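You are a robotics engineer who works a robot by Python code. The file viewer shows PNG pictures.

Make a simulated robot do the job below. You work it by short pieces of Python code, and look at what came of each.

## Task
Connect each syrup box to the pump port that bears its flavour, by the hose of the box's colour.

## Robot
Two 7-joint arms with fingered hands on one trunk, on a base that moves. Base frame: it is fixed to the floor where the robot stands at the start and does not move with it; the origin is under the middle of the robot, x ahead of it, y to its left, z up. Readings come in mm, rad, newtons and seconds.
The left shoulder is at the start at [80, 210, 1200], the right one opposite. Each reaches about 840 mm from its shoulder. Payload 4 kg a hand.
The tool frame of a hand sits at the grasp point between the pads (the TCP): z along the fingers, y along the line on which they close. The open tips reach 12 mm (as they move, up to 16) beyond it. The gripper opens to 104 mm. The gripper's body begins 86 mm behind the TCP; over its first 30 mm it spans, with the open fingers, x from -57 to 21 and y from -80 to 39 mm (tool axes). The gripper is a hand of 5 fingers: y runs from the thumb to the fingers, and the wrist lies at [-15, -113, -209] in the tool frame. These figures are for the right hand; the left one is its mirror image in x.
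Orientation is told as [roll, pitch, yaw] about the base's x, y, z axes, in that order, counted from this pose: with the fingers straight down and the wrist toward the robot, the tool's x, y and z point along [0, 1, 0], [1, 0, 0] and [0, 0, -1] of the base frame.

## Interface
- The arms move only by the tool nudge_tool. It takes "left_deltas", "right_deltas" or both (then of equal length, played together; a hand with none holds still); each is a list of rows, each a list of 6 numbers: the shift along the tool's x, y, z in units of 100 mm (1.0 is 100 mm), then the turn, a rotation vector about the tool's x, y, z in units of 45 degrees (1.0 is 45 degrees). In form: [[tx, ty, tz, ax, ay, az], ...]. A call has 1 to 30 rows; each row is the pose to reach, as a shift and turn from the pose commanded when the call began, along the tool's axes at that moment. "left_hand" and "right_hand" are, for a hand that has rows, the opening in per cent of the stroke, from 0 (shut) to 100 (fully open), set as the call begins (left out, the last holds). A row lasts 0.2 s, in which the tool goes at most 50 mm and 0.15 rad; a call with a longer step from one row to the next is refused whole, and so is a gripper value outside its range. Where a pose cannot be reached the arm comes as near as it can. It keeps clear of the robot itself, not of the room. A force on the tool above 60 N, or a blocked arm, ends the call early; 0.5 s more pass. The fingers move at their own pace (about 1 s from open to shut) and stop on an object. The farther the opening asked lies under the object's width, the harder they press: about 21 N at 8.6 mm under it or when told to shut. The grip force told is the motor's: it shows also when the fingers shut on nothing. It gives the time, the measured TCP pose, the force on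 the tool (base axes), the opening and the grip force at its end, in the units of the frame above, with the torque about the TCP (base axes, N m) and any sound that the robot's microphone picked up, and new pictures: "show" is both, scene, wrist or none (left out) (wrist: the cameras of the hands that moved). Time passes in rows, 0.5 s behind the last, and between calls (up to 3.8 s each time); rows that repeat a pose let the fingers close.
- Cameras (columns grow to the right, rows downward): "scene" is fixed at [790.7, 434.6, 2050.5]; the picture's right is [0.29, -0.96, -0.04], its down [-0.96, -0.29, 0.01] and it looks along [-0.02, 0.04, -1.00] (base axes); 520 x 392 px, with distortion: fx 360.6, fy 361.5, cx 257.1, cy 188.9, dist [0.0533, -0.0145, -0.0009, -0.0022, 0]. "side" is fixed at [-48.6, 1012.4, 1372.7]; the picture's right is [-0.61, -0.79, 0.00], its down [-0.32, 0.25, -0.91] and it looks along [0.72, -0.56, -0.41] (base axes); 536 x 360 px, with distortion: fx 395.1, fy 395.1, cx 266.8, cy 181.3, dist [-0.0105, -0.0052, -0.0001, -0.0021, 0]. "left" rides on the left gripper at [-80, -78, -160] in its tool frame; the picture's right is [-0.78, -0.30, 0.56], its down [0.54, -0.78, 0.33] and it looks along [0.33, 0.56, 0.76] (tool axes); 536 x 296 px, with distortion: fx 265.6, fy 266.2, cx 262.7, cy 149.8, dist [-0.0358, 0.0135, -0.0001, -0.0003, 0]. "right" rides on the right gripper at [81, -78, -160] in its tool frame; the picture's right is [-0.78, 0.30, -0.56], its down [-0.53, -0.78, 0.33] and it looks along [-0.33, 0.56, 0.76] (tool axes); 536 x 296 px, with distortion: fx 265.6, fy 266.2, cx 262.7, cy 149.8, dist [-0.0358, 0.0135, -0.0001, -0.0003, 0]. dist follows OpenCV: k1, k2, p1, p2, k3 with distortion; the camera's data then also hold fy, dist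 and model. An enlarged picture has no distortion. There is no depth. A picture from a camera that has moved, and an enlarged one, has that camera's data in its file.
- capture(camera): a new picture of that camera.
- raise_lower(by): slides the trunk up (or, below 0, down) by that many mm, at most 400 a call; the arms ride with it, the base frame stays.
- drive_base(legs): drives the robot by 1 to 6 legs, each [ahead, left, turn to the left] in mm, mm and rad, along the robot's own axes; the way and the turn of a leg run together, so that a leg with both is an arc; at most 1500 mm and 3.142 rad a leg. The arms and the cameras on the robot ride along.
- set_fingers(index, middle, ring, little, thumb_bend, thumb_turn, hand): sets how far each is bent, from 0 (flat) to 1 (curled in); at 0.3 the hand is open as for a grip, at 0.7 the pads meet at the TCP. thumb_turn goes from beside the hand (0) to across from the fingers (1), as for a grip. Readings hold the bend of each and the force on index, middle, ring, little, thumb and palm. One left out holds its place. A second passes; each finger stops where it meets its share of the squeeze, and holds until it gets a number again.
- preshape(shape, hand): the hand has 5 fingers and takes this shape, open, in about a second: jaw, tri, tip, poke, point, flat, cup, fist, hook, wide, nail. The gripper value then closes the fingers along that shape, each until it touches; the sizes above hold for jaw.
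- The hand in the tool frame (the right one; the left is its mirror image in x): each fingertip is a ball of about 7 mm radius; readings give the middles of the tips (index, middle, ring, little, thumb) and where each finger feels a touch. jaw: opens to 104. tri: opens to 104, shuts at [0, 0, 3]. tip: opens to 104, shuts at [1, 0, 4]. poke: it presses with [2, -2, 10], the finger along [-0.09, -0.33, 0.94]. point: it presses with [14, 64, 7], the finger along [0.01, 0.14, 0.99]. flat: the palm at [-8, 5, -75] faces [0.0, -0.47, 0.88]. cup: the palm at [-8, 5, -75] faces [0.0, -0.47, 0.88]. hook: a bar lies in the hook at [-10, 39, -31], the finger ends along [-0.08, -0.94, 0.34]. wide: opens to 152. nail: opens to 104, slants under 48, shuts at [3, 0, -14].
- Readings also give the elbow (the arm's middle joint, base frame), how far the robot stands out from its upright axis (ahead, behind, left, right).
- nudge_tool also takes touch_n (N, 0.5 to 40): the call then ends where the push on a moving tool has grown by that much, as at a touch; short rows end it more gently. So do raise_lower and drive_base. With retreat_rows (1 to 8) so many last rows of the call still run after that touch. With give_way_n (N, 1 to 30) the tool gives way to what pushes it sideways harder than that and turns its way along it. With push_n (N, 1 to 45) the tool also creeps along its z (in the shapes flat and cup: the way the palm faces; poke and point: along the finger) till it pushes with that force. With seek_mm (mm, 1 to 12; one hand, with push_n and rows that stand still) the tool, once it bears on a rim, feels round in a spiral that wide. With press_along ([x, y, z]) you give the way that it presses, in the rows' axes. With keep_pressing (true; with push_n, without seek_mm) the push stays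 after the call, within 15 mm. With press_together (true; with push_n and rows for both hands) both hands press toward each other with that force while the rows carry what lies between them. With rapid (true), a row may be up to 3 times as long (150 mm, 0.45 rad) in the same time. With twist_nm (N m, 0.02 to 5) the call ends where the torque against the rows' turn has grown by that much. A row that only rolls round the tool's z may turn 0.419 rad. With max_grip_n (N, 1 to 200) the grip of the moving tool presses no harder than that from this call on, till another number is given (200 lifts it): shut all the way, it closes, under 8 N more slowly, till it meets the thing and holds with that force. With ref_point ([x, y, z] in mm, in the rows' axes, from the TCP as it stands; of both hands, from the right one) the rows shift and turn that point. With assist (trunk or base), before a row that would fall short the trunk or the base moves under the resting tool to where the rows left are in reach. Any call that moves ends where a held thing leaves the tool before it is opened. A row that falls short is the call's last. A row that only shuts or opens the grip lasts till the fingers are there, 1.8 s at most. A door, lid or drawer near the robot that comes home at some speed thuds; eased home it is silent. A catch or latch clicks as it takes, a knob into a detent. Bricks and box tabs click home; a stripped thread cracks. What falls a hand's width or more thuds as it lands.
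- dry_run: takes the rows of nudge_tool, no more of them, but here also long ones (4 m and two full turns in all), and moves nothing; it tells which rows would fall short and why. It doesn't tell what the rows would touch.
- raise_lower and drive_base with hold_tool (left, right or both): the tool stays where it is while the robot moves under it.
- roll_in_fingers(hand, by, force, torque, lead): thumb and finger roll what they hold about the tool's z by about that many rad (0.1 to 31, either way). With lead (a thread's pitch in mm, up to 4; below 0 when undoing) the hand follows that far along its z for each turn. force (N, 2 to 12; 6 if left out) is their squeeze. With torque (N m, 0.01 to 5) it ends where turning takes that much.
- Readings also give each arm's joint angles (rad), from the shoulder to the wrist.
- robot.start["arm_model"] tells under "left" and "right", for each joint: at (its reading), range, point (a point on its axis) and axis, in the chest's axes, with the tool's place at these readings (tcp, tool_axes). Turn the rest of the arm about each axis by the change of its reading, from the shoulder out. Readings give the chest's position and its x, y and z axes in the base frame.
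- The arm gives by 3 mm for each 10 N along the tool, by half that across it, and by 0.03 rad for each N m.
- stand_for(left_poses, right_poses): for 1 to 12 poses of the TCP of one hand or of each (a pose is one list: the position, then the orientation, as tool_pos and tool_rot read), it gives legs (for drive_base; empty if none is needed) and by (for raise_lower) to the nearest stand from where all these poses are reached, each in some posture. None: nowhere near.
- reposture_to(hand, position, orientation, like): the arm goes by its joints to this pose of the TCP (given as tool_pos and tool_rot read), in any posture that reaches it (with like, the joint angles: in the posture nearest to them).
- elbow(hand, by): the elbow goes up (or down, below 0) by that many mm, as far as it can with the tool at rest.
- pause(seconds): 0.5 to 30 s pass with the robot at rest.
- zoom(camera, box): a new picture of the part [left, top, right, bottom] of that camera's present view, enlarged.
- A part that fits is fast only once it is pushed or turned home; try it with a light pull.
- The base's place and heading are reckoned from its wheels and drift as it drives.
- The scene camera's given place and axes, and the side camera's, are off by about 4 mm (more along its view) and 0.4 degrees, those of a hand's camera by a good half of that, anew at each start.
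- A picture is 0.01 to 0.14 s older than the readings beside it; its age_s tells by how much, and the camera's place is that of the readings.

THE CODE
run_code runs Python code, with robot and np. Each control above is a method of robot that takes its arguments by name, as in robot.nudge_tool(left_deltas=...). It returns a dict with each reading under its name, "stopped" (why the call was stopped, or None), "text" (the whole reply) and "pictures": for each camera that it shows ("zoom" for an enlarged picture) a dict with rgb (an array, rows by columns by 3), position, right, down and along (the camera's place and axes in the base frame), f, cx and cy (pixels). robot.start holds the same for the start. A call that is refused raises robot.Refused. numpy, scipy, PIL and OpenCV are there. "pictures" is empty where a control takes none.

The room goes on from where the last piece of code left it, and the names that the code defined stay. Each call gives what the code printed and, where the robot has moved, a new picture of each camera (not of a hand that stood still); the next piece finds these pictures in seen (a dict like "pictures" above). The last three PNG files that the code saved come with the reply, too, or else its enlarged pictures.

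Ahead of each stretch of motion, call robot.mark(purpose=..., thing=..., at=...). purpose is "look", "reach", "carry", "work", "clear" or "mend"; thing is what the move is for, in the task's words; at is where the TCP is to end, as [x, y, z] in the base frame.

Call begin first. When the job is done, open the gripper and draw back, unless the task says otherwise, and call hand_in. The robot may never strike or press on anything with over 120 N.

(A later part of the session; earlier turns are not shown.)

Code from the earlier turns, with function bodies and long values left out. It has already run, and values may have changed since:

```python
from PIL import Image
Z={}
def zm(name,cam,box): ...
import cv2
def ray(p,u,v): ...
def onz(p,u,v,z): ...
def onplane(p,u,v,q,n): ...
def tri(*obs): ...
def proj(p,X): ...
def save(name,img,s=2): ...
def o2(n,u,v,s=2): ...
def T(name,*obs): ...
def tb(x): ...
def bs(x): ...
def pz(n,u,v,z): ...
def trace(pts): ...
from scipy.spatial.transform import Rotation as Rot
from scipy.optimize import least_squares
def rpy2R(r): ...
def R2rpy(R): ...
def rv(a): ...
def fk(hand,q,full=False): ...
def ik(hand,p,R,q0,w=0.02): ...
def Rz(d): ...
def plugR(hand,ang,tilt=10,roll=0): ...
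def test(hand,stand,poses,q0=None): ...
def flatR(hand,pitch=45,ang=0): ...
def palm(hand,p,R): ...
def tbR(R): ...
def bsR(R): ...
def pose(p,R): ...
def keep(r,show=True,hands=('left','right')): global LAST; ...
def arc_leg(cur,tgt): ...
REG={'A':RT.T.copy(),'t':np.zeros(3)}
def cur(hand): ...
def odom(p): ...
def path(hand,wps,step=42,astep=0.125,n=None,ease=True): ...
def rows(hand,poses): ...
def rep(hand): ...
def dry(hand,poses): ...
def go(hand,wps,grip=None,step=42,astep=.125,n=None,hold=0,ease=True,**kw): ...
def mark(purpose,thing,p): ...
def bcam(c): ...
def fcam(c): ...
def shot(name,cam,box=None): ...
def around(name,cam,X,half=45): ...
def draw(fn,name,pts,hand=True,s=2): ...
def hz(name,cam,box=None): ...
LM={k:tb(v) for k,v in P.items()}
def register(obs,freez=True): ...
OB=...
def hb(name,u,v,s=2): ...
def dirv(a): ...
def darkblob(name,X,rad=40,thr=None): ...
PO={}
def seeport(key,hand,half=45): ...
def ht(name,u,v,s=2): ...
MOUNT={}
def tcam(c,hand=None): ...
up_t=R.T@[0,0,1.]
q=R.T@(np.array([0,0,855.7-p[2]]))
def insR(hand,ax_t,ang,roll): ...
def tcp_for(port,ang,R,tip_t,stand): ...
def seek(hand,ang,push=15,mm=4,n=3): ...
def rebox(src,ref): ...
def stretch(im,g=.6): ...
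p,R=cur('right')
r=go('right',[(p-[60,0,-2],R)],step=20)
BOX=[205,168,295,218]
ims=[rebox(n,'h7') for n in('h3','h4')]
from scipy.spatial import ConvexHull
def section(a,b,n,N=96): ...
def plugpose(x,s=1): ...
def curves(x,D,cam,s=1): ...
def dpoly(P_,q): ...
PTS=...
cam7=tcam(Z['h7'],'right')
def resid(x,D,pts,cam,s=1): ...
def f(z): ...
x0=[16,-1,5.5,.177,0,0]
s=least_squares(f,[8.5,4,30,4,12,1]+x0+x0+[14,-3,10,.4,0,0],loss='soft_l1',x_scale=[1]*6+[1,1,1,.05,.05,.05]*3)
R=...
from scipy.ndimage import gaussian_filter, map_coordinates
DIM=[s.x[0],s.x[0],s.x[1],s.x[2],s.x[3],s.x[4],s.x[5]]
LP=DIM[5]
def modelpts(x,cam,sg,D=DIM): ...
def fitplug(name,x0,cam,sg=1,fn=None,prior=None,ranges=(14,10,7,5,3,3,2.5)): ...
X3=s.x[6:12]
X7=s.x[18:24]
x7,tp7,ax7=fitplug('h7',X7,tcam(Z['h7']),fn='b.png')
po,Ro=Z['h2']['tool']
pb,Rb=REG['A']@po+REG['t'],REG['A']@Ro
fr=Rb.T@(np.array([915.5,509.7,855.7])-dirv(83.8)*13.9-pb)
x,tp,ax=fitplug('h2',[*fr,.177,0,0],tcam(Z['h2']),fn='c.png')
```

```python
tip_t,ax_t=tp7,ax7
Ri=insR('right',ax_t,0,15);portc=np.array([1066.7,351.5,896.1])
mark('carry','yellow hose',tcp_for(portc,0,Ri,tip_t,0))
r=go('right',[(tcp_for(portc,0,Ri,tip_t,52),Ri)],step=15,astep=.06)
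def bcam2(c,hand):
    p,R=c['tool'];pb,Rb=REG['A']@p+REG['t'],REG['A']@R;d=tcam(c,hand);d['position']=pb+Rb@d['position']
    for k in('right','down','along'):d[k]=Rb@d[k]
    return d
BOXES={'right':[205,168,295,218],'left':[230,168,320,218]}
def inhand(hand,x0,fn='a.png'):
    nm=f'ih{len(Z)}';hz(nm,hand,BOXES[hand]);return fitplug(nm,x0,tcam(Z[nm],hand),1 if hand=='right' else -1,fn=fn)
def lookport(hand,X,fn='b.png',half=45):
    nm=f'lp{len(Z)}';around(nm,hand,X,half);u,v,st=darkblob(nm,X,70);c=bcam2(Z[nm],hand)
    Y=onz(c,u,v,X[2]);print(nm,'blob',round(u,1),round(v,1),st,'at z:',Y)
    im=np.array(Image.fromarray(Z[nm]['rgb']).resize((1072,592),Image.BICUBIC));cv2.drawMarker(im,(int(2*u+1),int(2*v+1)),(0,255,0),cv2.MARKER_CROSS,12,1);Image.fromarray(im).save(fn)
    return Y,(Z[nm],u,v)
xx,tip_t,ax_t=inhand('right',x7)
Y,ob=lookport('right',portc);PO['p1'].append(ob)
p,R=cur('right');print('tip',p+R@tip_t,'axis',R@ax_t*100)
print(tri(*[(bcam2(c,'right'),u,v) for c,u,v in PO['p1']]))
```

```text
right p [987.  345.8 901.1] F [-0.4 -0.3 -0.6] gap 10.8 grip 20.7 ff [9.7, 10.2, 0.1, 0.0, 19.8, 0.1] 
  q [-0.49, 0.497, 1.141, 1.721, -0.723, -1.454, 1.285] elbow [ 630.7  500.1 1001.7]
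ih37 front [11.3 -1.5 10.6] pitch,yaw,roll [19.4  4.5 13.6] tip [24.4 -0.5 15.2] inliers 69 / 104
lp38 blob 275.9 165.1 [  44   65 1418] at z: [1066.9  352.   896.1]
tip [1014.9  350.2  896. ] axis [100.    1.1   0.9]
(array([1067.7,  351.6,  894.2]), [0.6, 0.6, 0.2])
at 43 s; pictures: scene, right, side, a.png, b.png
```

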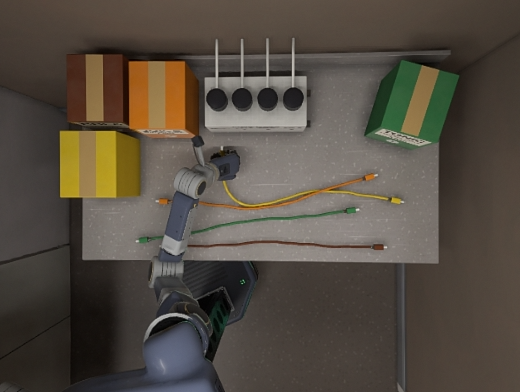

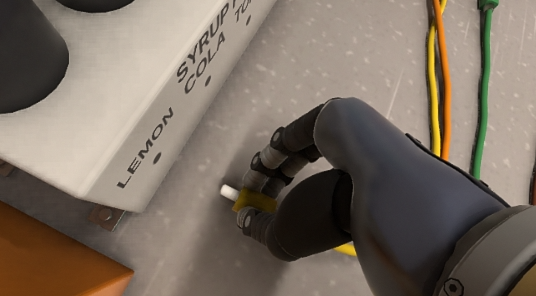

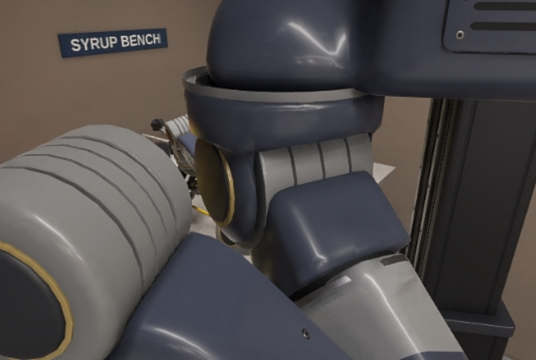

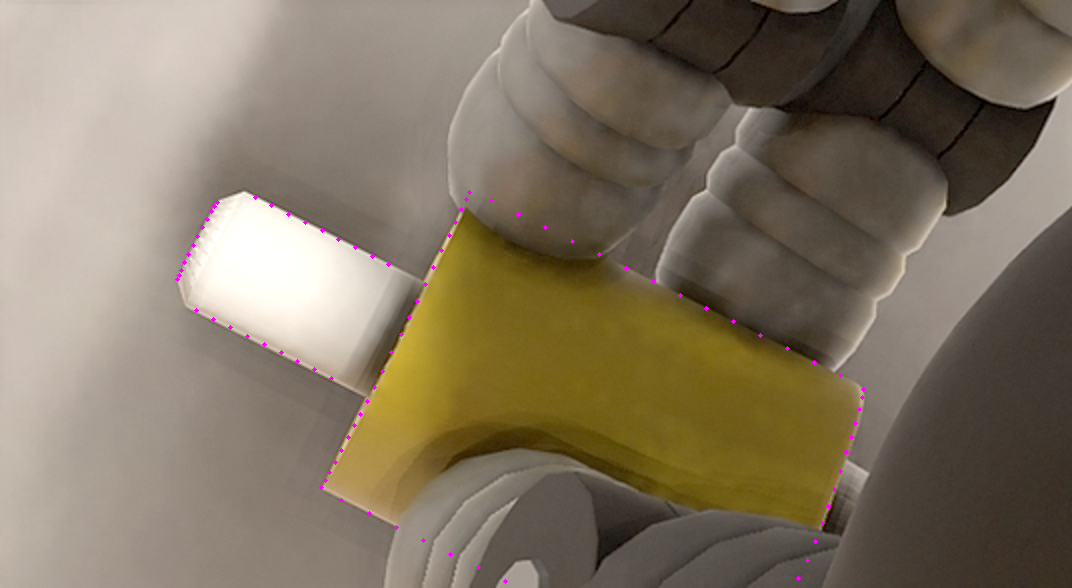

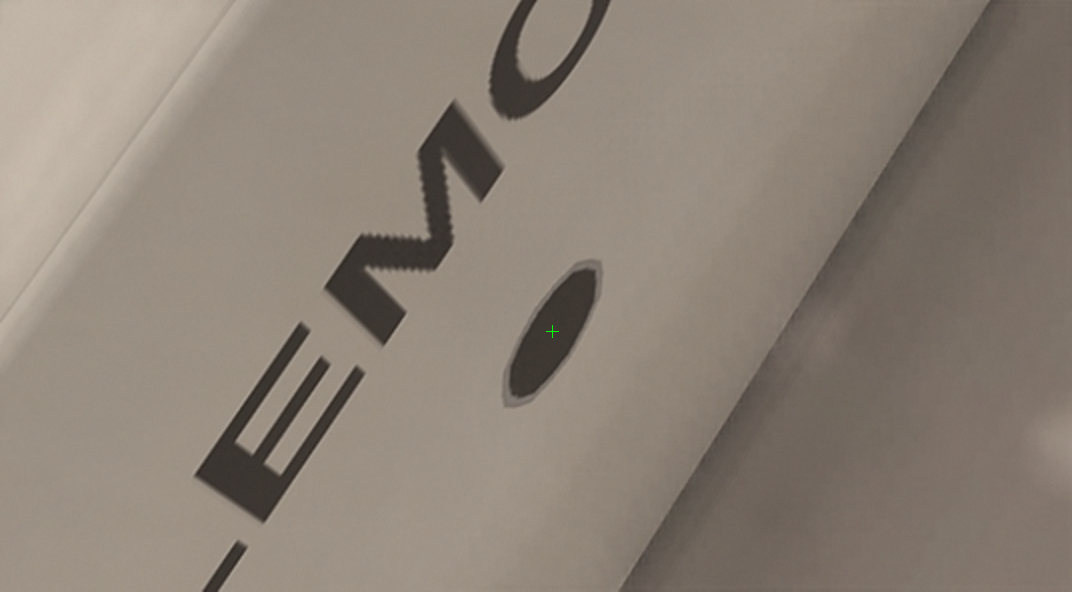

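```python
for k in('p2','p3'):
    Y,ob=lookport('right',LM[k]+[2.4,-2.5,0],fn=k+'.png',half=30);PO[k].append(ob)
OBS={'right':[]}
for k in PO:
    for c,u,v in PO[k]: OBS['right'].append((k,c,u,v))
for k,(c,u,v) in zip(['yL_tip','yL_col','oL_tip','oL_col','juice_port','p3','p4'],[o[1] for o in OB]): OBS['right'].append((k,c,u,v))
M0={h:(MOUNT[h][0].copy(),MOUNT[h][1].copy()) for h in MOUNT}
def calib(hand,apply=True,lmsig=.5,regsig=1e3):
    obs=OBS[hand];keys=sorted({o[0] for o in obs});poses=sorted({tuple(o[1]['tool'][0]) for o in obs})
    A0,t0=REG['A'].copy(),REG['t'].copy();m0=MOUNT[hand];c0=np.array([900,400,0.]);nk=len(keys)
    def setp(x):
        Q=rv([0,0,x[0]/1000]);REG['A']=Q@A0;REG['t']=Q@(t0-c0)+c0+x[1:4]
        MOUNT[hand]=(M0[hand][0]+x[4:7],rv(x[7:10]/1000)@M0[hand][1])
    def f(x):
        setp(x);e=[];dl=x[10:10+3*nk].reshape(-1,3);dp=x[10+3*nk:].reshape(-1,6)
        for k,c,u,v in obs:
            j=poses.index(tuple(c['tool'][0]));c=dict(c);c['tool']=(c['tool'][0]+dp[j,:3],rv(dp[j,3:]/1000)@c['tool'][1])
            o,d=ray(bcam2(c,hand),u,v);e+=list(np.cross(d,LM[k]+dl[keys.index(k)]-o)/(.15 if 'tip' not in k and 'col' not in k else .6))
        return np.r_[e,x[4:7]/2,x[7:10]/4,dl.ravel()/lmsig,(dp/[.35,.35,.35,1.2,1.2,1.2]).ravel(),x[:4]/regsig]
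    s=least_squares(f,np.zeros(10+3*nk+6*len(poses)));f(s.x);sd_=np.sqrt(np.diag(np.linalg.inv(s.jac.T@s.jac)))
    print('reg',s.x[:4],'mount',s.x[4:7],s.x[7:10],'cost',round(2*s.cost,1),'n',len(obs),'\n sd',sd_[:10])
    L={k:LM[k]+s.x[10+3*i:13+3*i] for i,k in enumerate(keys)};print({k:np.round(v,1).tolist() for k,v in L.items()})
    if not apply: REG['A'],REG['t']=A0,t0;MOUNT[hand]=m0
    return L
L=calib('right')
po,Ro=Z['h2']['tool'];pb,Rb=REG['A']@po+REG['t'],REG['A']@Ro
x,tp,ax=fitplug('h2',[12.5,1.7,15.3,.17,0,.06],tcam(Z['h2']));print('h2 tip bench',pb+Rb@tp,Rb@ax*100)
x,tp,ax=fitplug('h3',X3,tcam(Z['h3']))
xx,tip_t,ax_t=inhand('right',xx)
p,R=cur('right');print('tip',p+R@tip_t,'axis',R@ax_t*100)
print(onz(bcam2(PO['p1'][-1][0],'right'),*PO['p1'][-1][1:],L['p1'][2]))
print('table by touch',(REG['A']@np.array([735.3,761.4,863.7])+REG['t'])[2]-12.4)
```

```text
lp39 blob 285.5 169.5 [  49   92 2234] at z: [1066.7  277.   896.4]
lp40 blob 280.2 171.5 [  40   90 1608] at z: [1066.9  201.8  896.2]
reg [-1.8 -0.1  2.7  0.1] mount [-2.4 -0.6 -0.2] [-1.9  2.4 -1.4] cost 11.7 n 15 
 sd [4.  0.6 0.4 1.8 0.6 0.8 1.7 3.2 1.7 3.5]
{'juice_port': [1044.4, 515.9, 896.8], 'oL_col': [835.0, 530.0, 855.4], 'oL_tip': [831.6, 581.9, 855.7], 'p1': [1064.7, 354.3, 896.4], 'p2': [1064.6, 279.3, 896.4], 'p3': [1064.6, 204.0, 896.4], 'p4': [1064.4, 129.1, 896.2], 'yL_col': [910.0, 458.1, 854.3], 'yL_tip': [915.3, 509.9, 855.8]}
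h2 front [10.6  1.5 15.1] pitch,yaw,roll [ 9.5 -0.3  3.6] tip [24.3  1.4 17.4] inliers 126 / 128
h2 tip bench [915.9 510.6 855.1] [10.4 99.4  1.2]
h3 front [12.7 -1.6  5. ] pitch,yaw,roll [10.  -0.5  4.3] tip [26.4 -1.7  7.4] inliers 112 / 129
ih41 front [13.8 -5.   3.5] pitch,yaw,roll [12.1  0.6 -2. ] tip [27.3 -4.8  6.4] inliers 75 / 127
tip [1014.2  354.5  906.1] axis [98.8  3.9 14.8]
[1064.7  354.5  896.4]
table by touch 846.2871529395093
at 43 s; pictures: p2.png, p3.png, a.png
```

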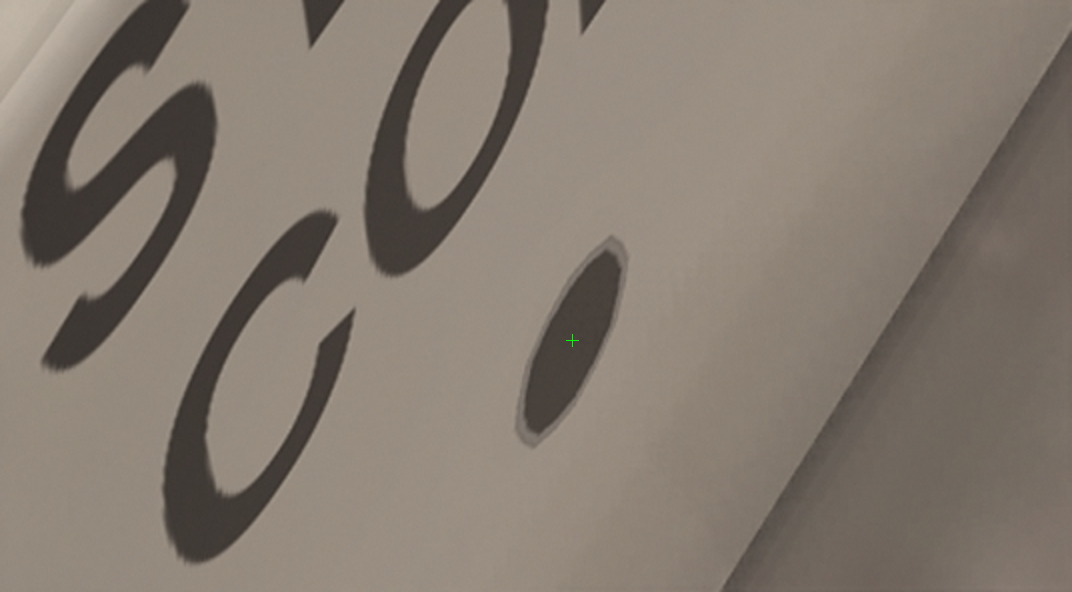

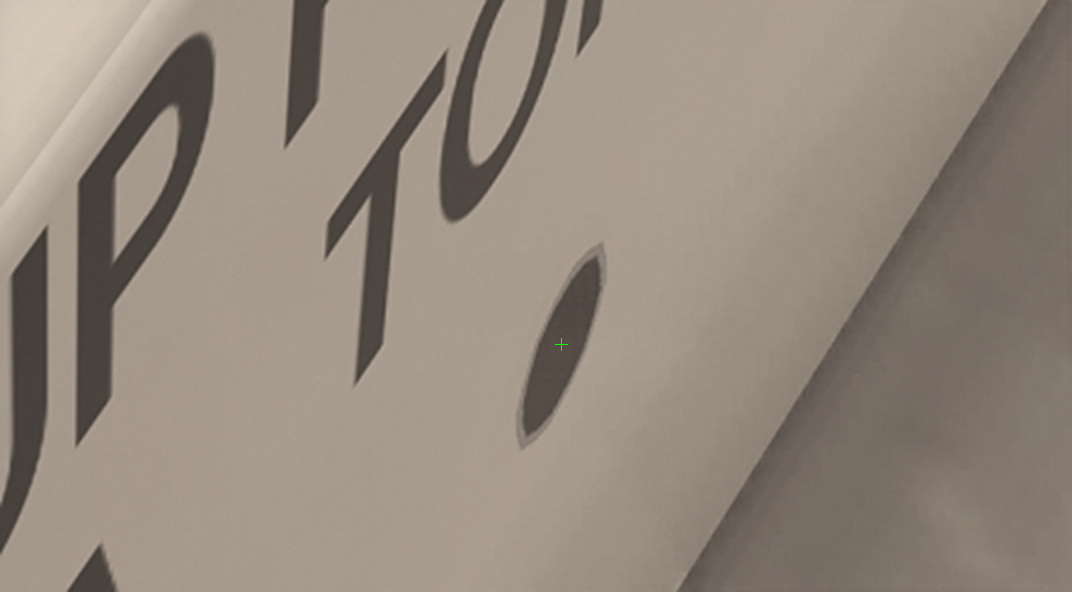

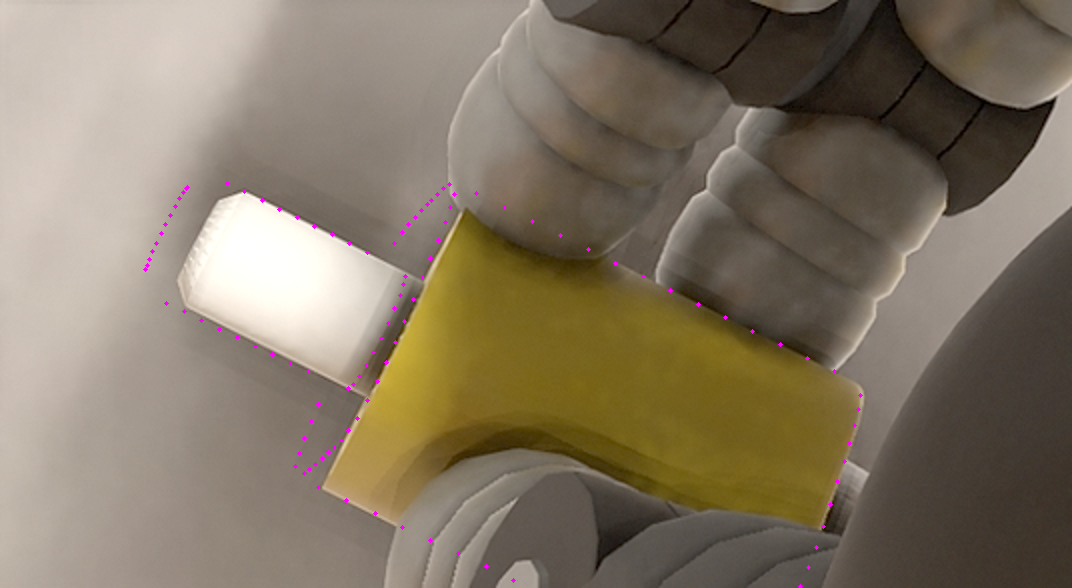

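```python
def coarse(name,x0,cam,sg,rng=5):
    im=Z[name]['rgb'].astype(float);im=(im/255+.01)**.5
    G=np.sqrt(sum(gaussian_filter(im[...,c],1,order=(0,1))**2+gaussian_filter(im[...,c],1,order=(1,0))**2 for c in range(3)))
    G=gaussian_filter(np.minimum(G,.03),1.5);best=[]
    for dp in(-.15,-.07,0,.07,.15):
      for dyaw in(-.08,0,.08):
        for dz in(-3,0,3):
            x=np.array(x0,float);x[3]+=dp;x[4]+=dyaw;d=x[:3]-cam['position'];x[:3]+=dz*d/np.linalg.norm(d)
            o,R=plugpose(x,sg);Pm=modelpts(x,cam,sg)[0];uv=proj(cam,o+Pm@R.T);dep=(o-cam['position'])@cam['along'];k=cam['f']/dep
            sh=np.arange(-rng*k,rng*k,2.);du,dv=np.meshgrid(sh,sh);du,dv=du.ravel(),dv.ravel()
            sc_=map_coordinates(G,[uv[None,:,1]+dv[:,None],uv[None,:,0]+du[:,None]],order=1).mean(1);i=sc_.argmax()
            x[:3]+=cam['right']*du[i]/k+cam['down']*dv[i]/k;best.append((sc_[i],x))
    return max(best,key=lambda b:b[0])[1]
def inhand(hand,x0,fn='a.png'):
    nm=f'ih{len(Z)}';hz(nm,hand,BOXES[hand]);c=tcam(Z[nm],hand);sg=1 if hand=='right' else -1
    return fitplug(nm,coarse(nm,x0,c,sg),c,sg,fn=fn,ranges=(7,5,4,3,3,2.5))
xx,tip_t,ax_t=inhand('right',[9.4,-1.6,10.4,.34,.08,.2])
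p,R=cur('right');print('tip',p+R@tip_t,'axis',R@ax_t*100)
```

```text
ih42 front [ 9.5 -1.7 10.4] pitch,yaw,roll [19.3  4.5 13.1] tip [22.5 -0.7 14.9] inliers 72 / 104
tip [1012.9  352.7  895.7] axis [100.    0.8   1.1]
at 43 s; pictures: a.png
```

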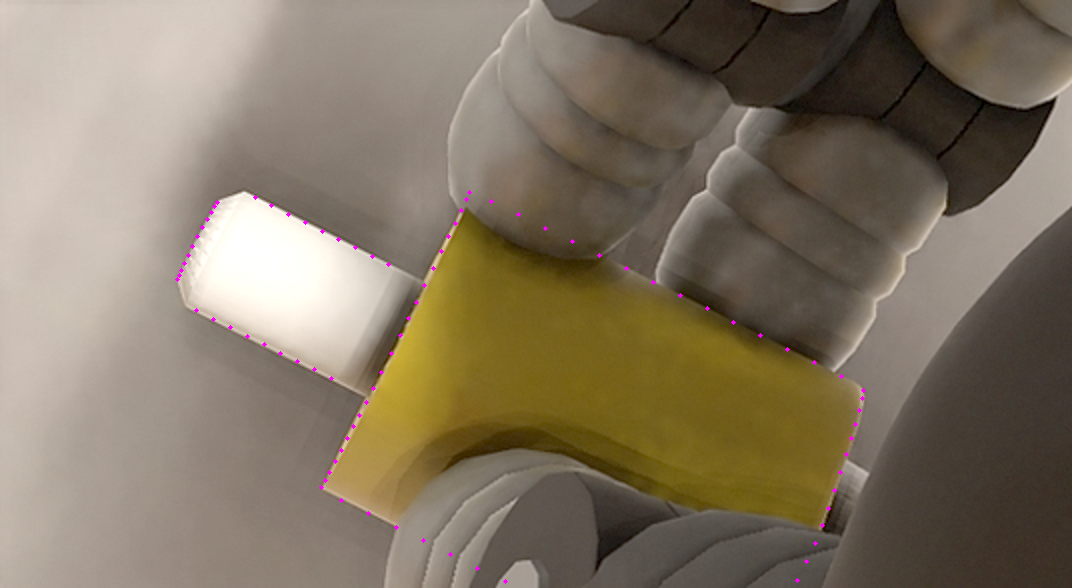

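```python
portc=np.array([1064.7,354.4,896.1])
Ri=insR('right',ax_t,0,15)
r=go('right',[(tcp_for(portc,0,Ri,tip_t,4),Ri)],step=18)
p,R=cur('right');print('tip',p+R@tip_t,'axis',R@ax_t*100)
around('t2','scene',portc,30);save('a.png',stretch(Z['t2']['rgb'][120:270,160:420],.8),4)
hz('h8','right',[180,150,300,216]);save('b.png',stretch(Z['h8']['rgb']))
```

```text
right p [1035.3  350.3  901.8] F [-0.3 -1.2  0.2] gap 10.8 grip 21.6 ff [8.9, 11.0, 0.1, 0.1, 19.5, 0.1] 
  q [-0.328, 0.649, 1.058, 1.525, -0.812, -1.389, 1.281] elbow [ 680.3  515.3 1022.6]
tip [1061.4  354.6  896.2] axis [100.    0.3   0.7]
at 45 s; pictures: scene, right, side, a.png, b.png
```

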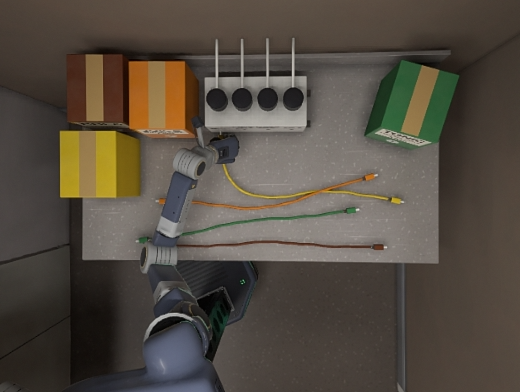

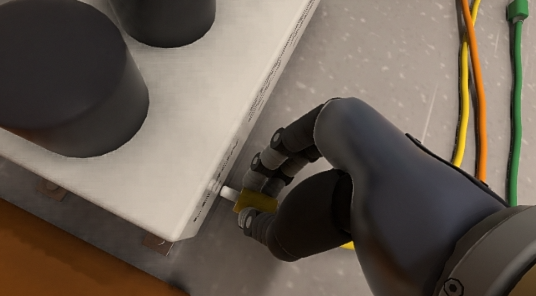

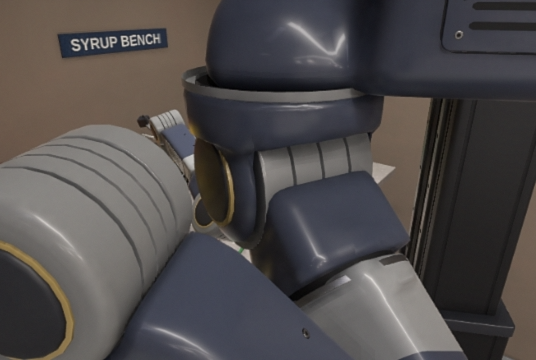

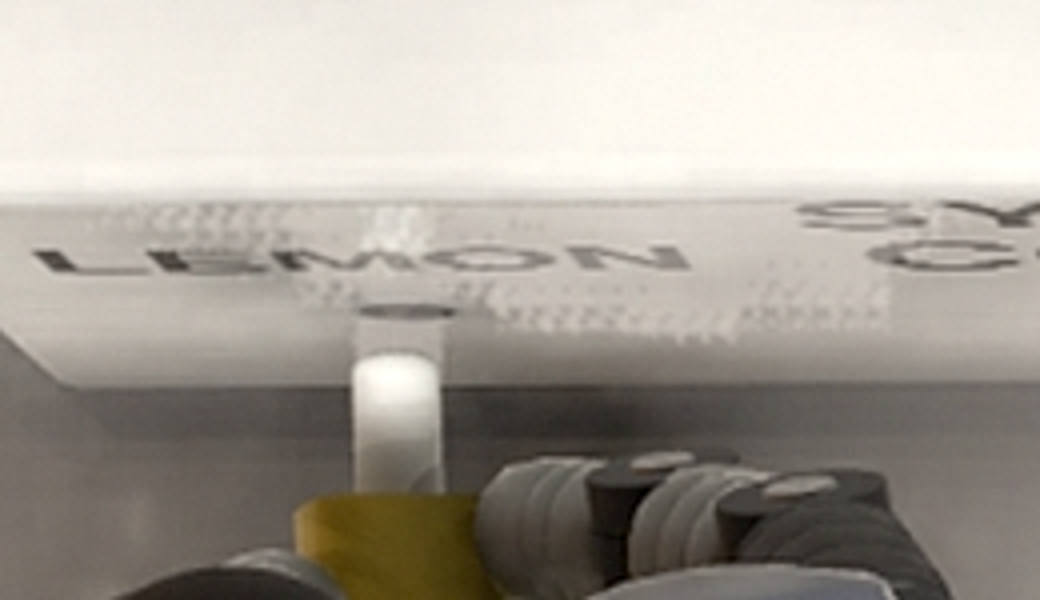

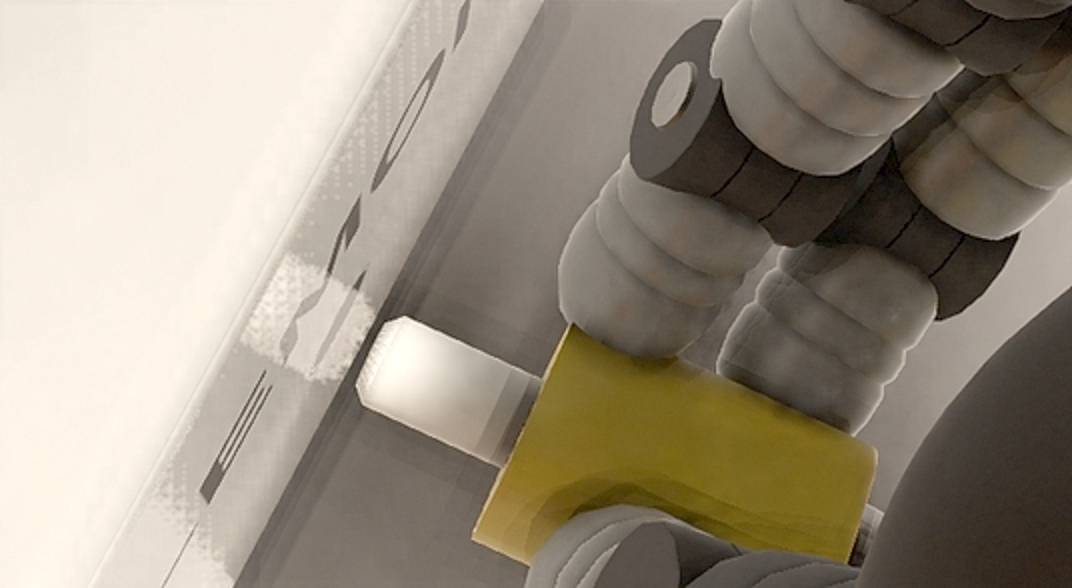

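```python
def txt(r): print([l for l in r['text'].split('\n') if not l.startswith(('left_','right_','chest','robot x','stands','trunk','right joints','left joints'))])
p,R=cur('right');p1_=p+[1.5,-.8,0]
mark('work','yellow hose',p+[17,-.8,0])
poses=[(p1_,R)]+[(p1_+[1.5*i,0,0],R) for i in range(1,13)]
r=keep(robot.nudge_tool(right_deltas=rows('right',poses),touch_n=8));rep('right');txt(r)
p,R=cur('right');print('tip',p+R@tip_t)
around('t2','scene',portc,30);save('a.png',stretch(Z['t2']['rgb'][120:270,160:420],.8),4)
hz('h8','right',[180,150,300,216]);save('b.png',stretch(Z['h8']['rgb']))
```

```text
STOPPED: stopped in row 12 (right hand): the force on the tool changed by as much as was asked; the commanded pose now lies on the row's line, as far along as the tool got
right p [1048.3  348.6  903.2] F [-3.2 -0.2  1.3] gap 10.8 grip 21.6 ff [9.8, 10.2, 0.0, 0.1, 19.4, 0.0] 
  q [-0.283, 0.688, 1.037, 1.466, -0.841, -1.374, 1.292] elbow [ 688.1  513.2 1030.1]
['time: 47.7', "stopped in row 12 (right hand): the force on the tool changed by as much as was asked; the commanded pose now lies on the row's line, as far along as the tool got"]
tip [1074.4  352.6  897.5]
at 48 s; pictures: scene, right, side, a.png, b.png
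```

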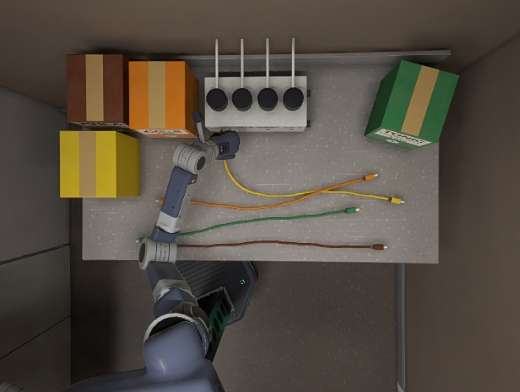

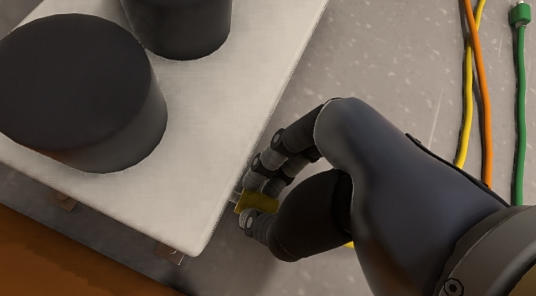

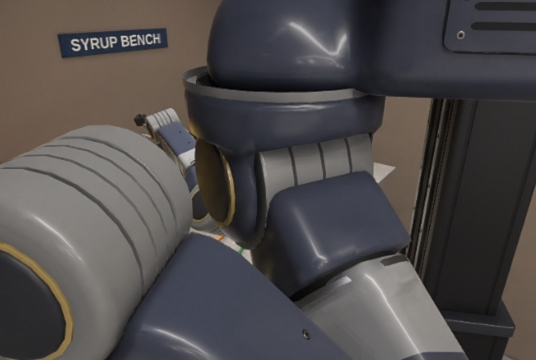

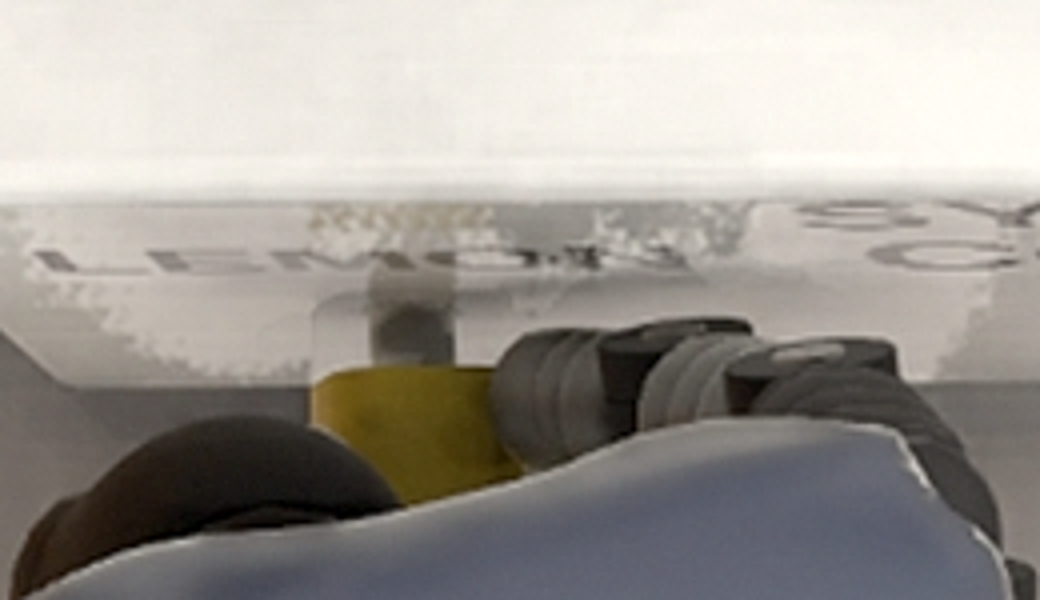

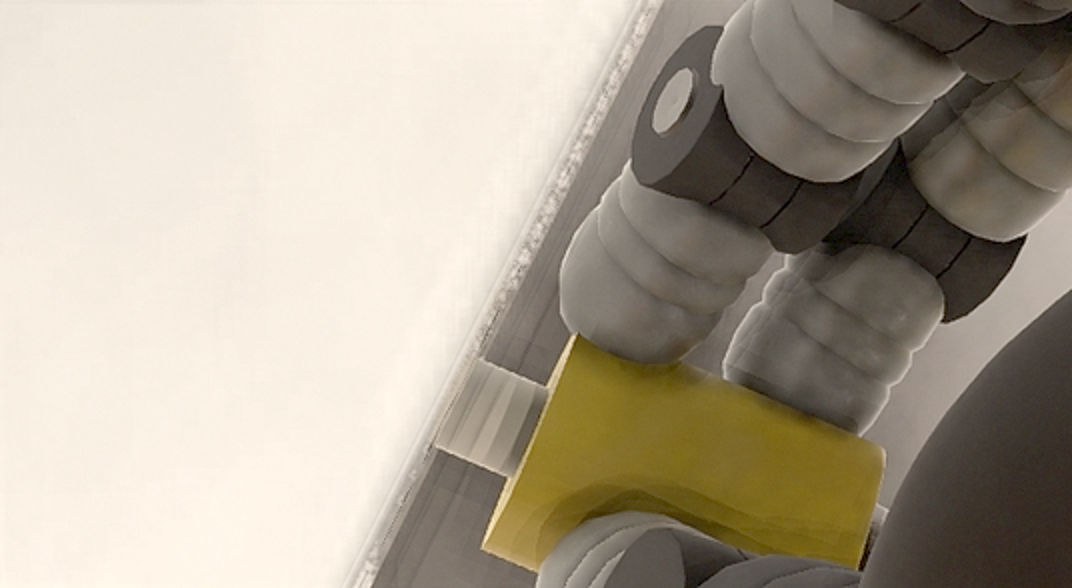

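```python
def press(hand,ang,push=18,n=8):
    p,R=cur(hand)
    r=keep(robot.nudge_tool(**{hand+'_deltas':[[0]*6]*n},push_n=push,press_along=[float(x) for x in R.T@dirv(ang)]))
    rep(hand);txt(r);print('mean F',REG['A']@np.array(r.get(hand+'_mean force',[0,0,0])),r.get(hand+'_touch'));return r
r=press('right',0,18,8)
p,R=cur('right');print('tip',p+R@tip_t)
around('t2','scene',portc,30);save('a.png',stretch(Z['t2']['rgb'][120:270,160:420],.8),4)
hz('h8','right',[180,150,300,216]);save('b.png',stretch(Z['h8']['rgb']))
```

```text
right p [1050.3  348.8  902.1] F [-17.3  -0.5   2.7] gap 11.2 grip 21.1 ff [9.4, 10.4, 0.1, 0.1, 22.0, 0.0] 
  q [-0.262, 0.707, 1.026, 1.435, -0.855, -1.372, 1.295] elbow [ 697.6  513.8 1032.4]
['time: 49.6']
mean F [-12.7  -0.3   2.4] [[6.2, 6.3, 4.6], [-11.0, 7.6, 2.6], None, None, [-3.4, -10.7, 2.7]]
tip [1076.3  352.8  896.2]
at 50 s; pictures: scene, side, a.png, b.png
```

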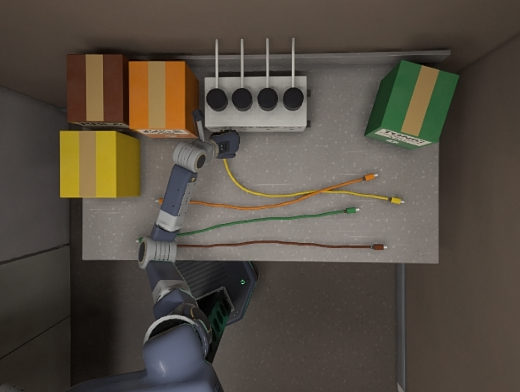

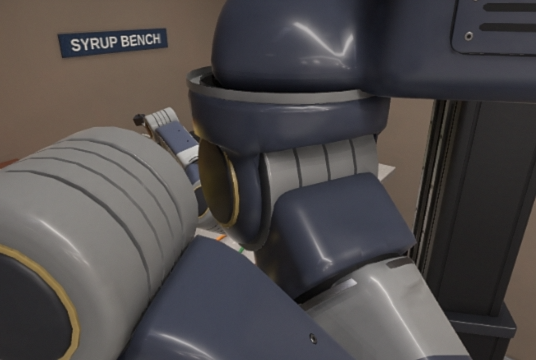

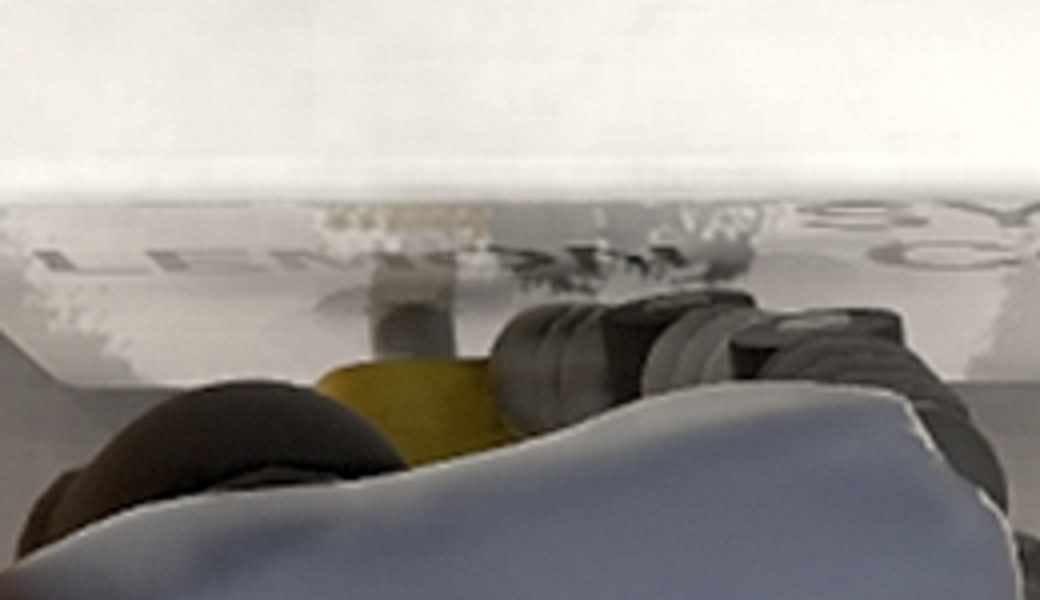

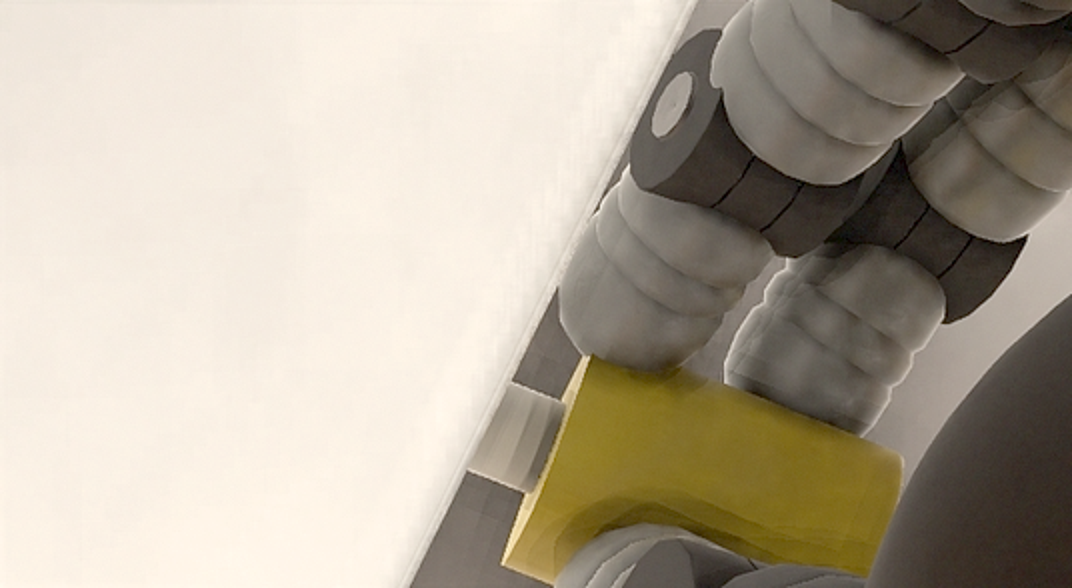

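```python
def shift(hand,d,n=1,**kw):
    p,R=cur(hand);poses=[(p+np.array(d)*(i+1)/n,R) for i in range(n)]
    r=keep(robot.nudge_tool(**{hand+'_deltas':rows(hand,poses)},**kw));rep(hand);txt(r);return r
r=shift('right',[-3.5,0,0],2)
r=shift('right',[-4,0,0],5,touch_n=4)
around('t2','scene',portc,30);save('a.png',stretch(Z['t2']['rgb'][120:270,160:420],.8),4)
hz('h8','right',[180,150,300,216]);save('b.png',stretch(Z['h8']['rgb']))
```

```text
right p [1050.8  350.9  903.7] F [-12.4  -0.2   1.8] gap 11.3 grip 20.8 ff [10.0, 9.8, 0.0, 0.0, 20.1, 0.0] 
  q [-0.269, 0.702, 1.028, 1.443, -0.852, -1.372, 1.295] elbow [ 695.9  515.5 1029.5]
['time: 50.3']
right p [1049.2  349.3  903.7] F [-5.3 -0.7  0.9] gap 11.2 grip 21.2 ff [9.9, 9.2, 0.0, 0.1, 19.0, 0.1] 
  q [-0.278, 0.691, 1.031, 1.457, -0.843, -1.372, 1.293] elbow [ 692.8  512.8 1030.3]
['time: 51.7']
at 52 s; pictures: scene, side, a.png, b.png
```

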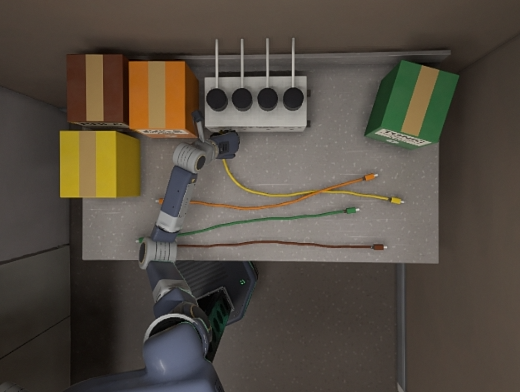

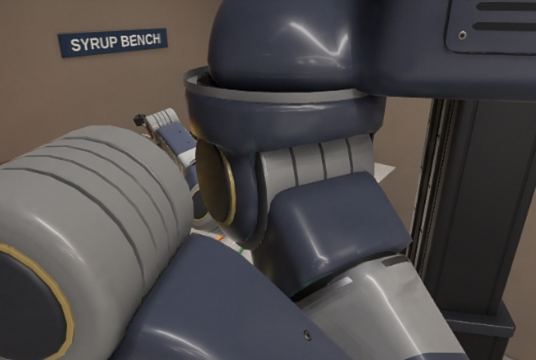

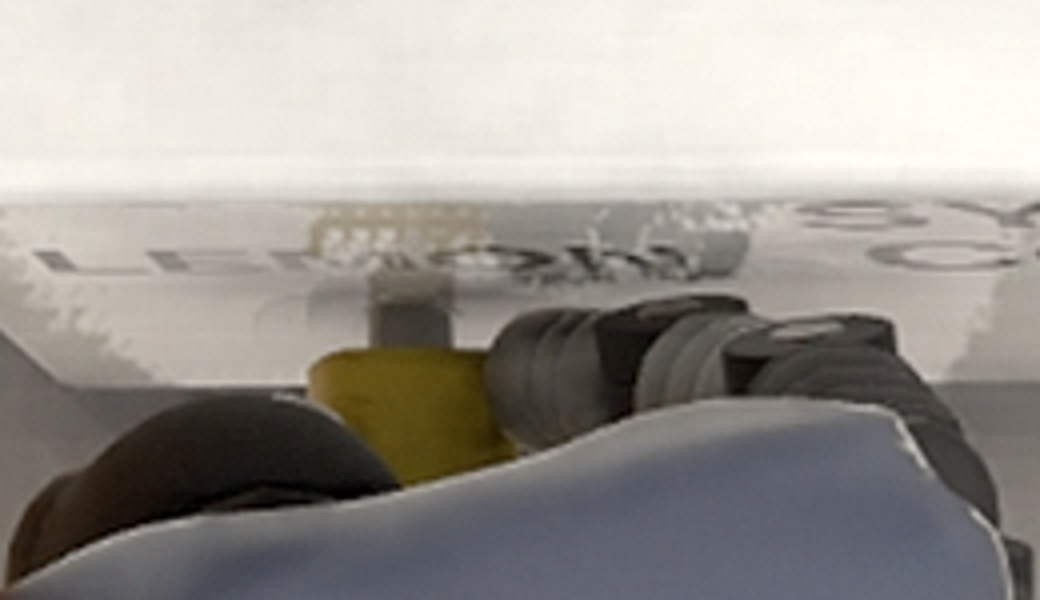

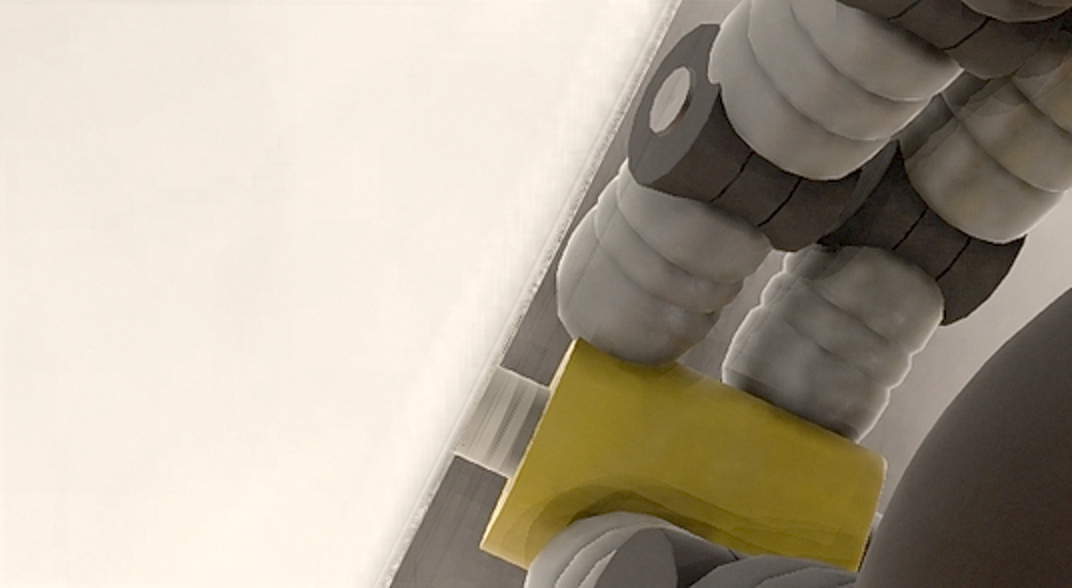

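```python
mark('mend','yellow hose',[1041,350,900])
r=shift('right',[-3,0,0],1)
r=keep(robot.nudge_tool(right_deltas=[[0]*6],right_hand=28));rep('right')
xx2,tp_,ax_=inhand('right',xx);p,R=cur('right');print('front',p+R@xx2[:3],R@ax_*100)
around('t2','scene',portc,30);save('b.png',stretch(Z['t2']['rgb'][120:270,160:420],.8),4)
```

```text
right p [1047.6  350.6  902.2] F [-1.5 -1.1  1.7] gap 11.2 grip 21.3 ff [10.2, 8.7, 0.0, 0.0, 18.3, 0.1] 
  q [-0.283, 0.686, 1.033, 1.464, -0.84, -1.372, 1.295] elbow [ 690.6  513.2 1029.5]
['time: 52.2']
right p [1048.5  350.4  902.7] F [-0.9  1.1 -0.6] gap 27.8 grip 0.0 ff [1.5, 0.0, 0.1, 0.0, 0.0, 0.1] 
  q [-0.284, 0.686, 1.033, 1.464, -0.84, -1.375, 1.295] elbow [ 690.6  513.2 1029.5]
ih45 front [ 9.1 -1.3 10.2] pitch,yaw,roll [17.4  3.6 12. ] tip [22.3 -0.5 14.4] inliers 60 / 104
front [1060.4  354.1  896.8] [99.9 -0.1  3.5]
at 54 s; pictures: scene, right, side, a.png, b.png
```

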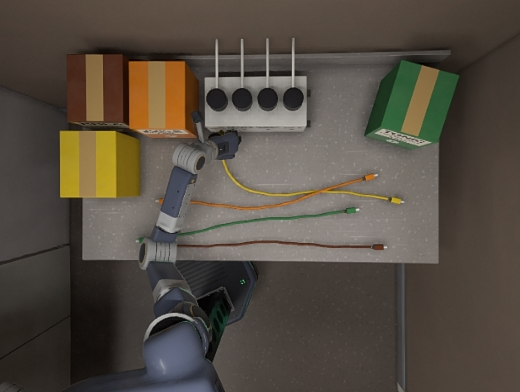

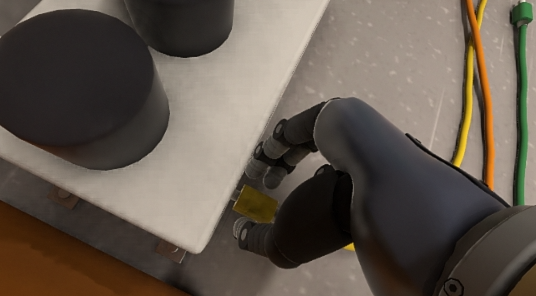

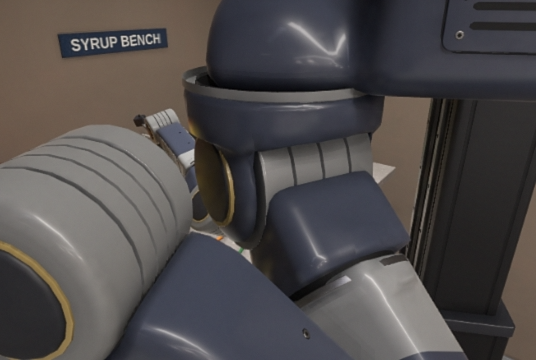

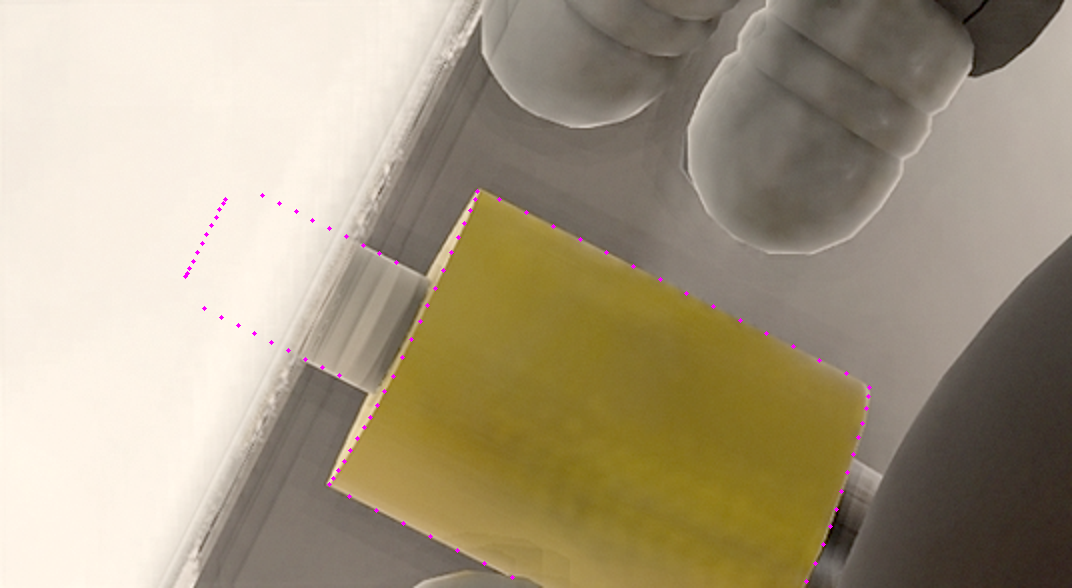

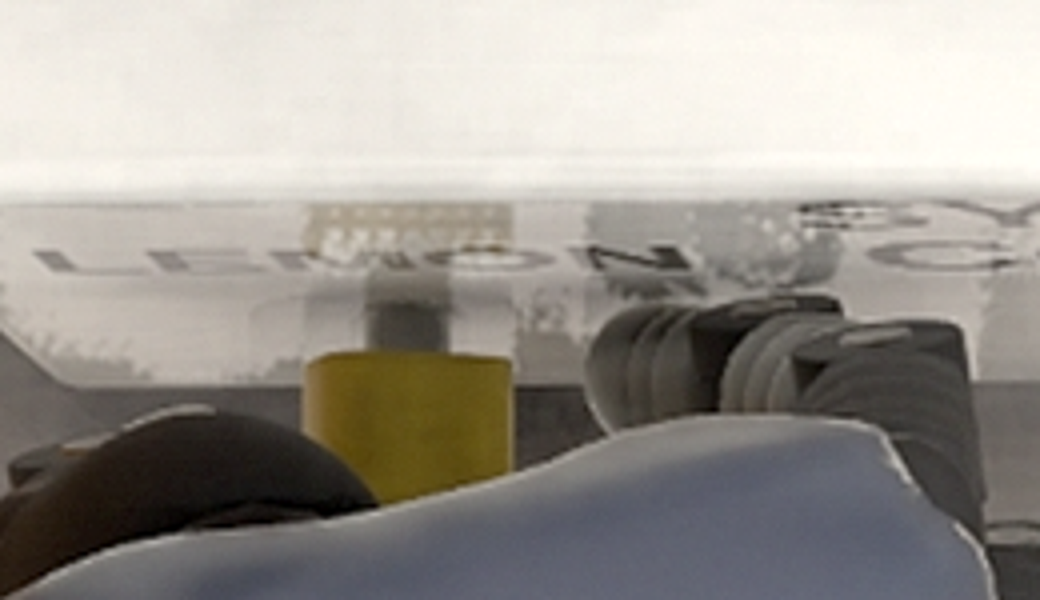

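```python
def G(hand,tilt=12,back=19.0):
    sg=1 if hand=='right' else -1;t=np.radians(tilt);a=np.array([sg*np.cos(t),0,np.sin(t)])
    return np.array([0,-1.3,3.0])+a*back,a
gf,ga=G('right',14)
Ri=insR('right',ga,0,22);pr=np.array([1060.4,354.2,896.4])-Ri@gf;print(pr)
r=go('right',[(pr,Ri)],step=6,astep=.06)
r=keep(robot.nudge_tool(right_deltas=[[0]*6],right_hand=0));rep('right')
xx2,tp_,ax_=inhand('right',[*gf,.24,0,.1]);p,R=cur('right');print('front',p+R@xx2[:3],R@ax_*100)
mark('work','yellow hose',pr+[4.3,0,0])
r=press('right',0,20,10)
around('t2','scene',portc,30);save('b.png',stretch(Z['t2']['rgb'][120:270,160:420],.8),4)
hz('h8','right',[180,150,300,216]);save('c.png',stretch(Z['h8']['rgb']))
```

```text
[1040.7  351.9  898.6]
right p [1040.5  352.   898.7] F [-0.3 -0.2 -0.1] gap 28.1 grip 0.0 ff [0.0, 0.1, 0.1, 0.0, 0.0, 0.0] 
  q [-0.204, 0.77, 1.056, 1.41, -0.827, -1.491, 1.236] elbow [ 716.2  516.7 1044.4]
right p [1040.9  352.4  898.7] F [0.6 1.6 0.2] gap 14.5 grip 21.2 ff [7.2, 6.8, 0.2, 0.0, 14.2, 0.0] 
  q [-0.204, 0.77, 1.054, 1.408, -0.827, -1.491, 1.236] elbow [ 716.2  516.7 1044.4]
ih46 front [17.9 -1.2  8.2] pitch,yaw,roll [12.7 -0.4  3.9] tip [31.4 -1.3 11.2] inliers 81 / 128
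front [1060.2  354.9  895.9] [100.    0.2   2.9]
right p [1045.6  352.2  898.2] F [-18.9   0.2   1.5] gap 12.5 grip 21.1 ff [9.7, 10.1, 0.0, 0.0, 21.5, 0.0] 
  q [-0.169, 0.798, 1.04, 1.354, -0.85, -1.487, 1.246] elbow [ 726.3  514.9 1048.8]
['time: 58.8']
mean F [-14.4   0.3   1.3] [[8.2, 7.7, 3.7], [-10.1, 8.3, 3.3], None, None, [-5.4, -9.2, 1.8]]
at 59 s; pictures: scene, right, side, a.png, b.png, c.png
```

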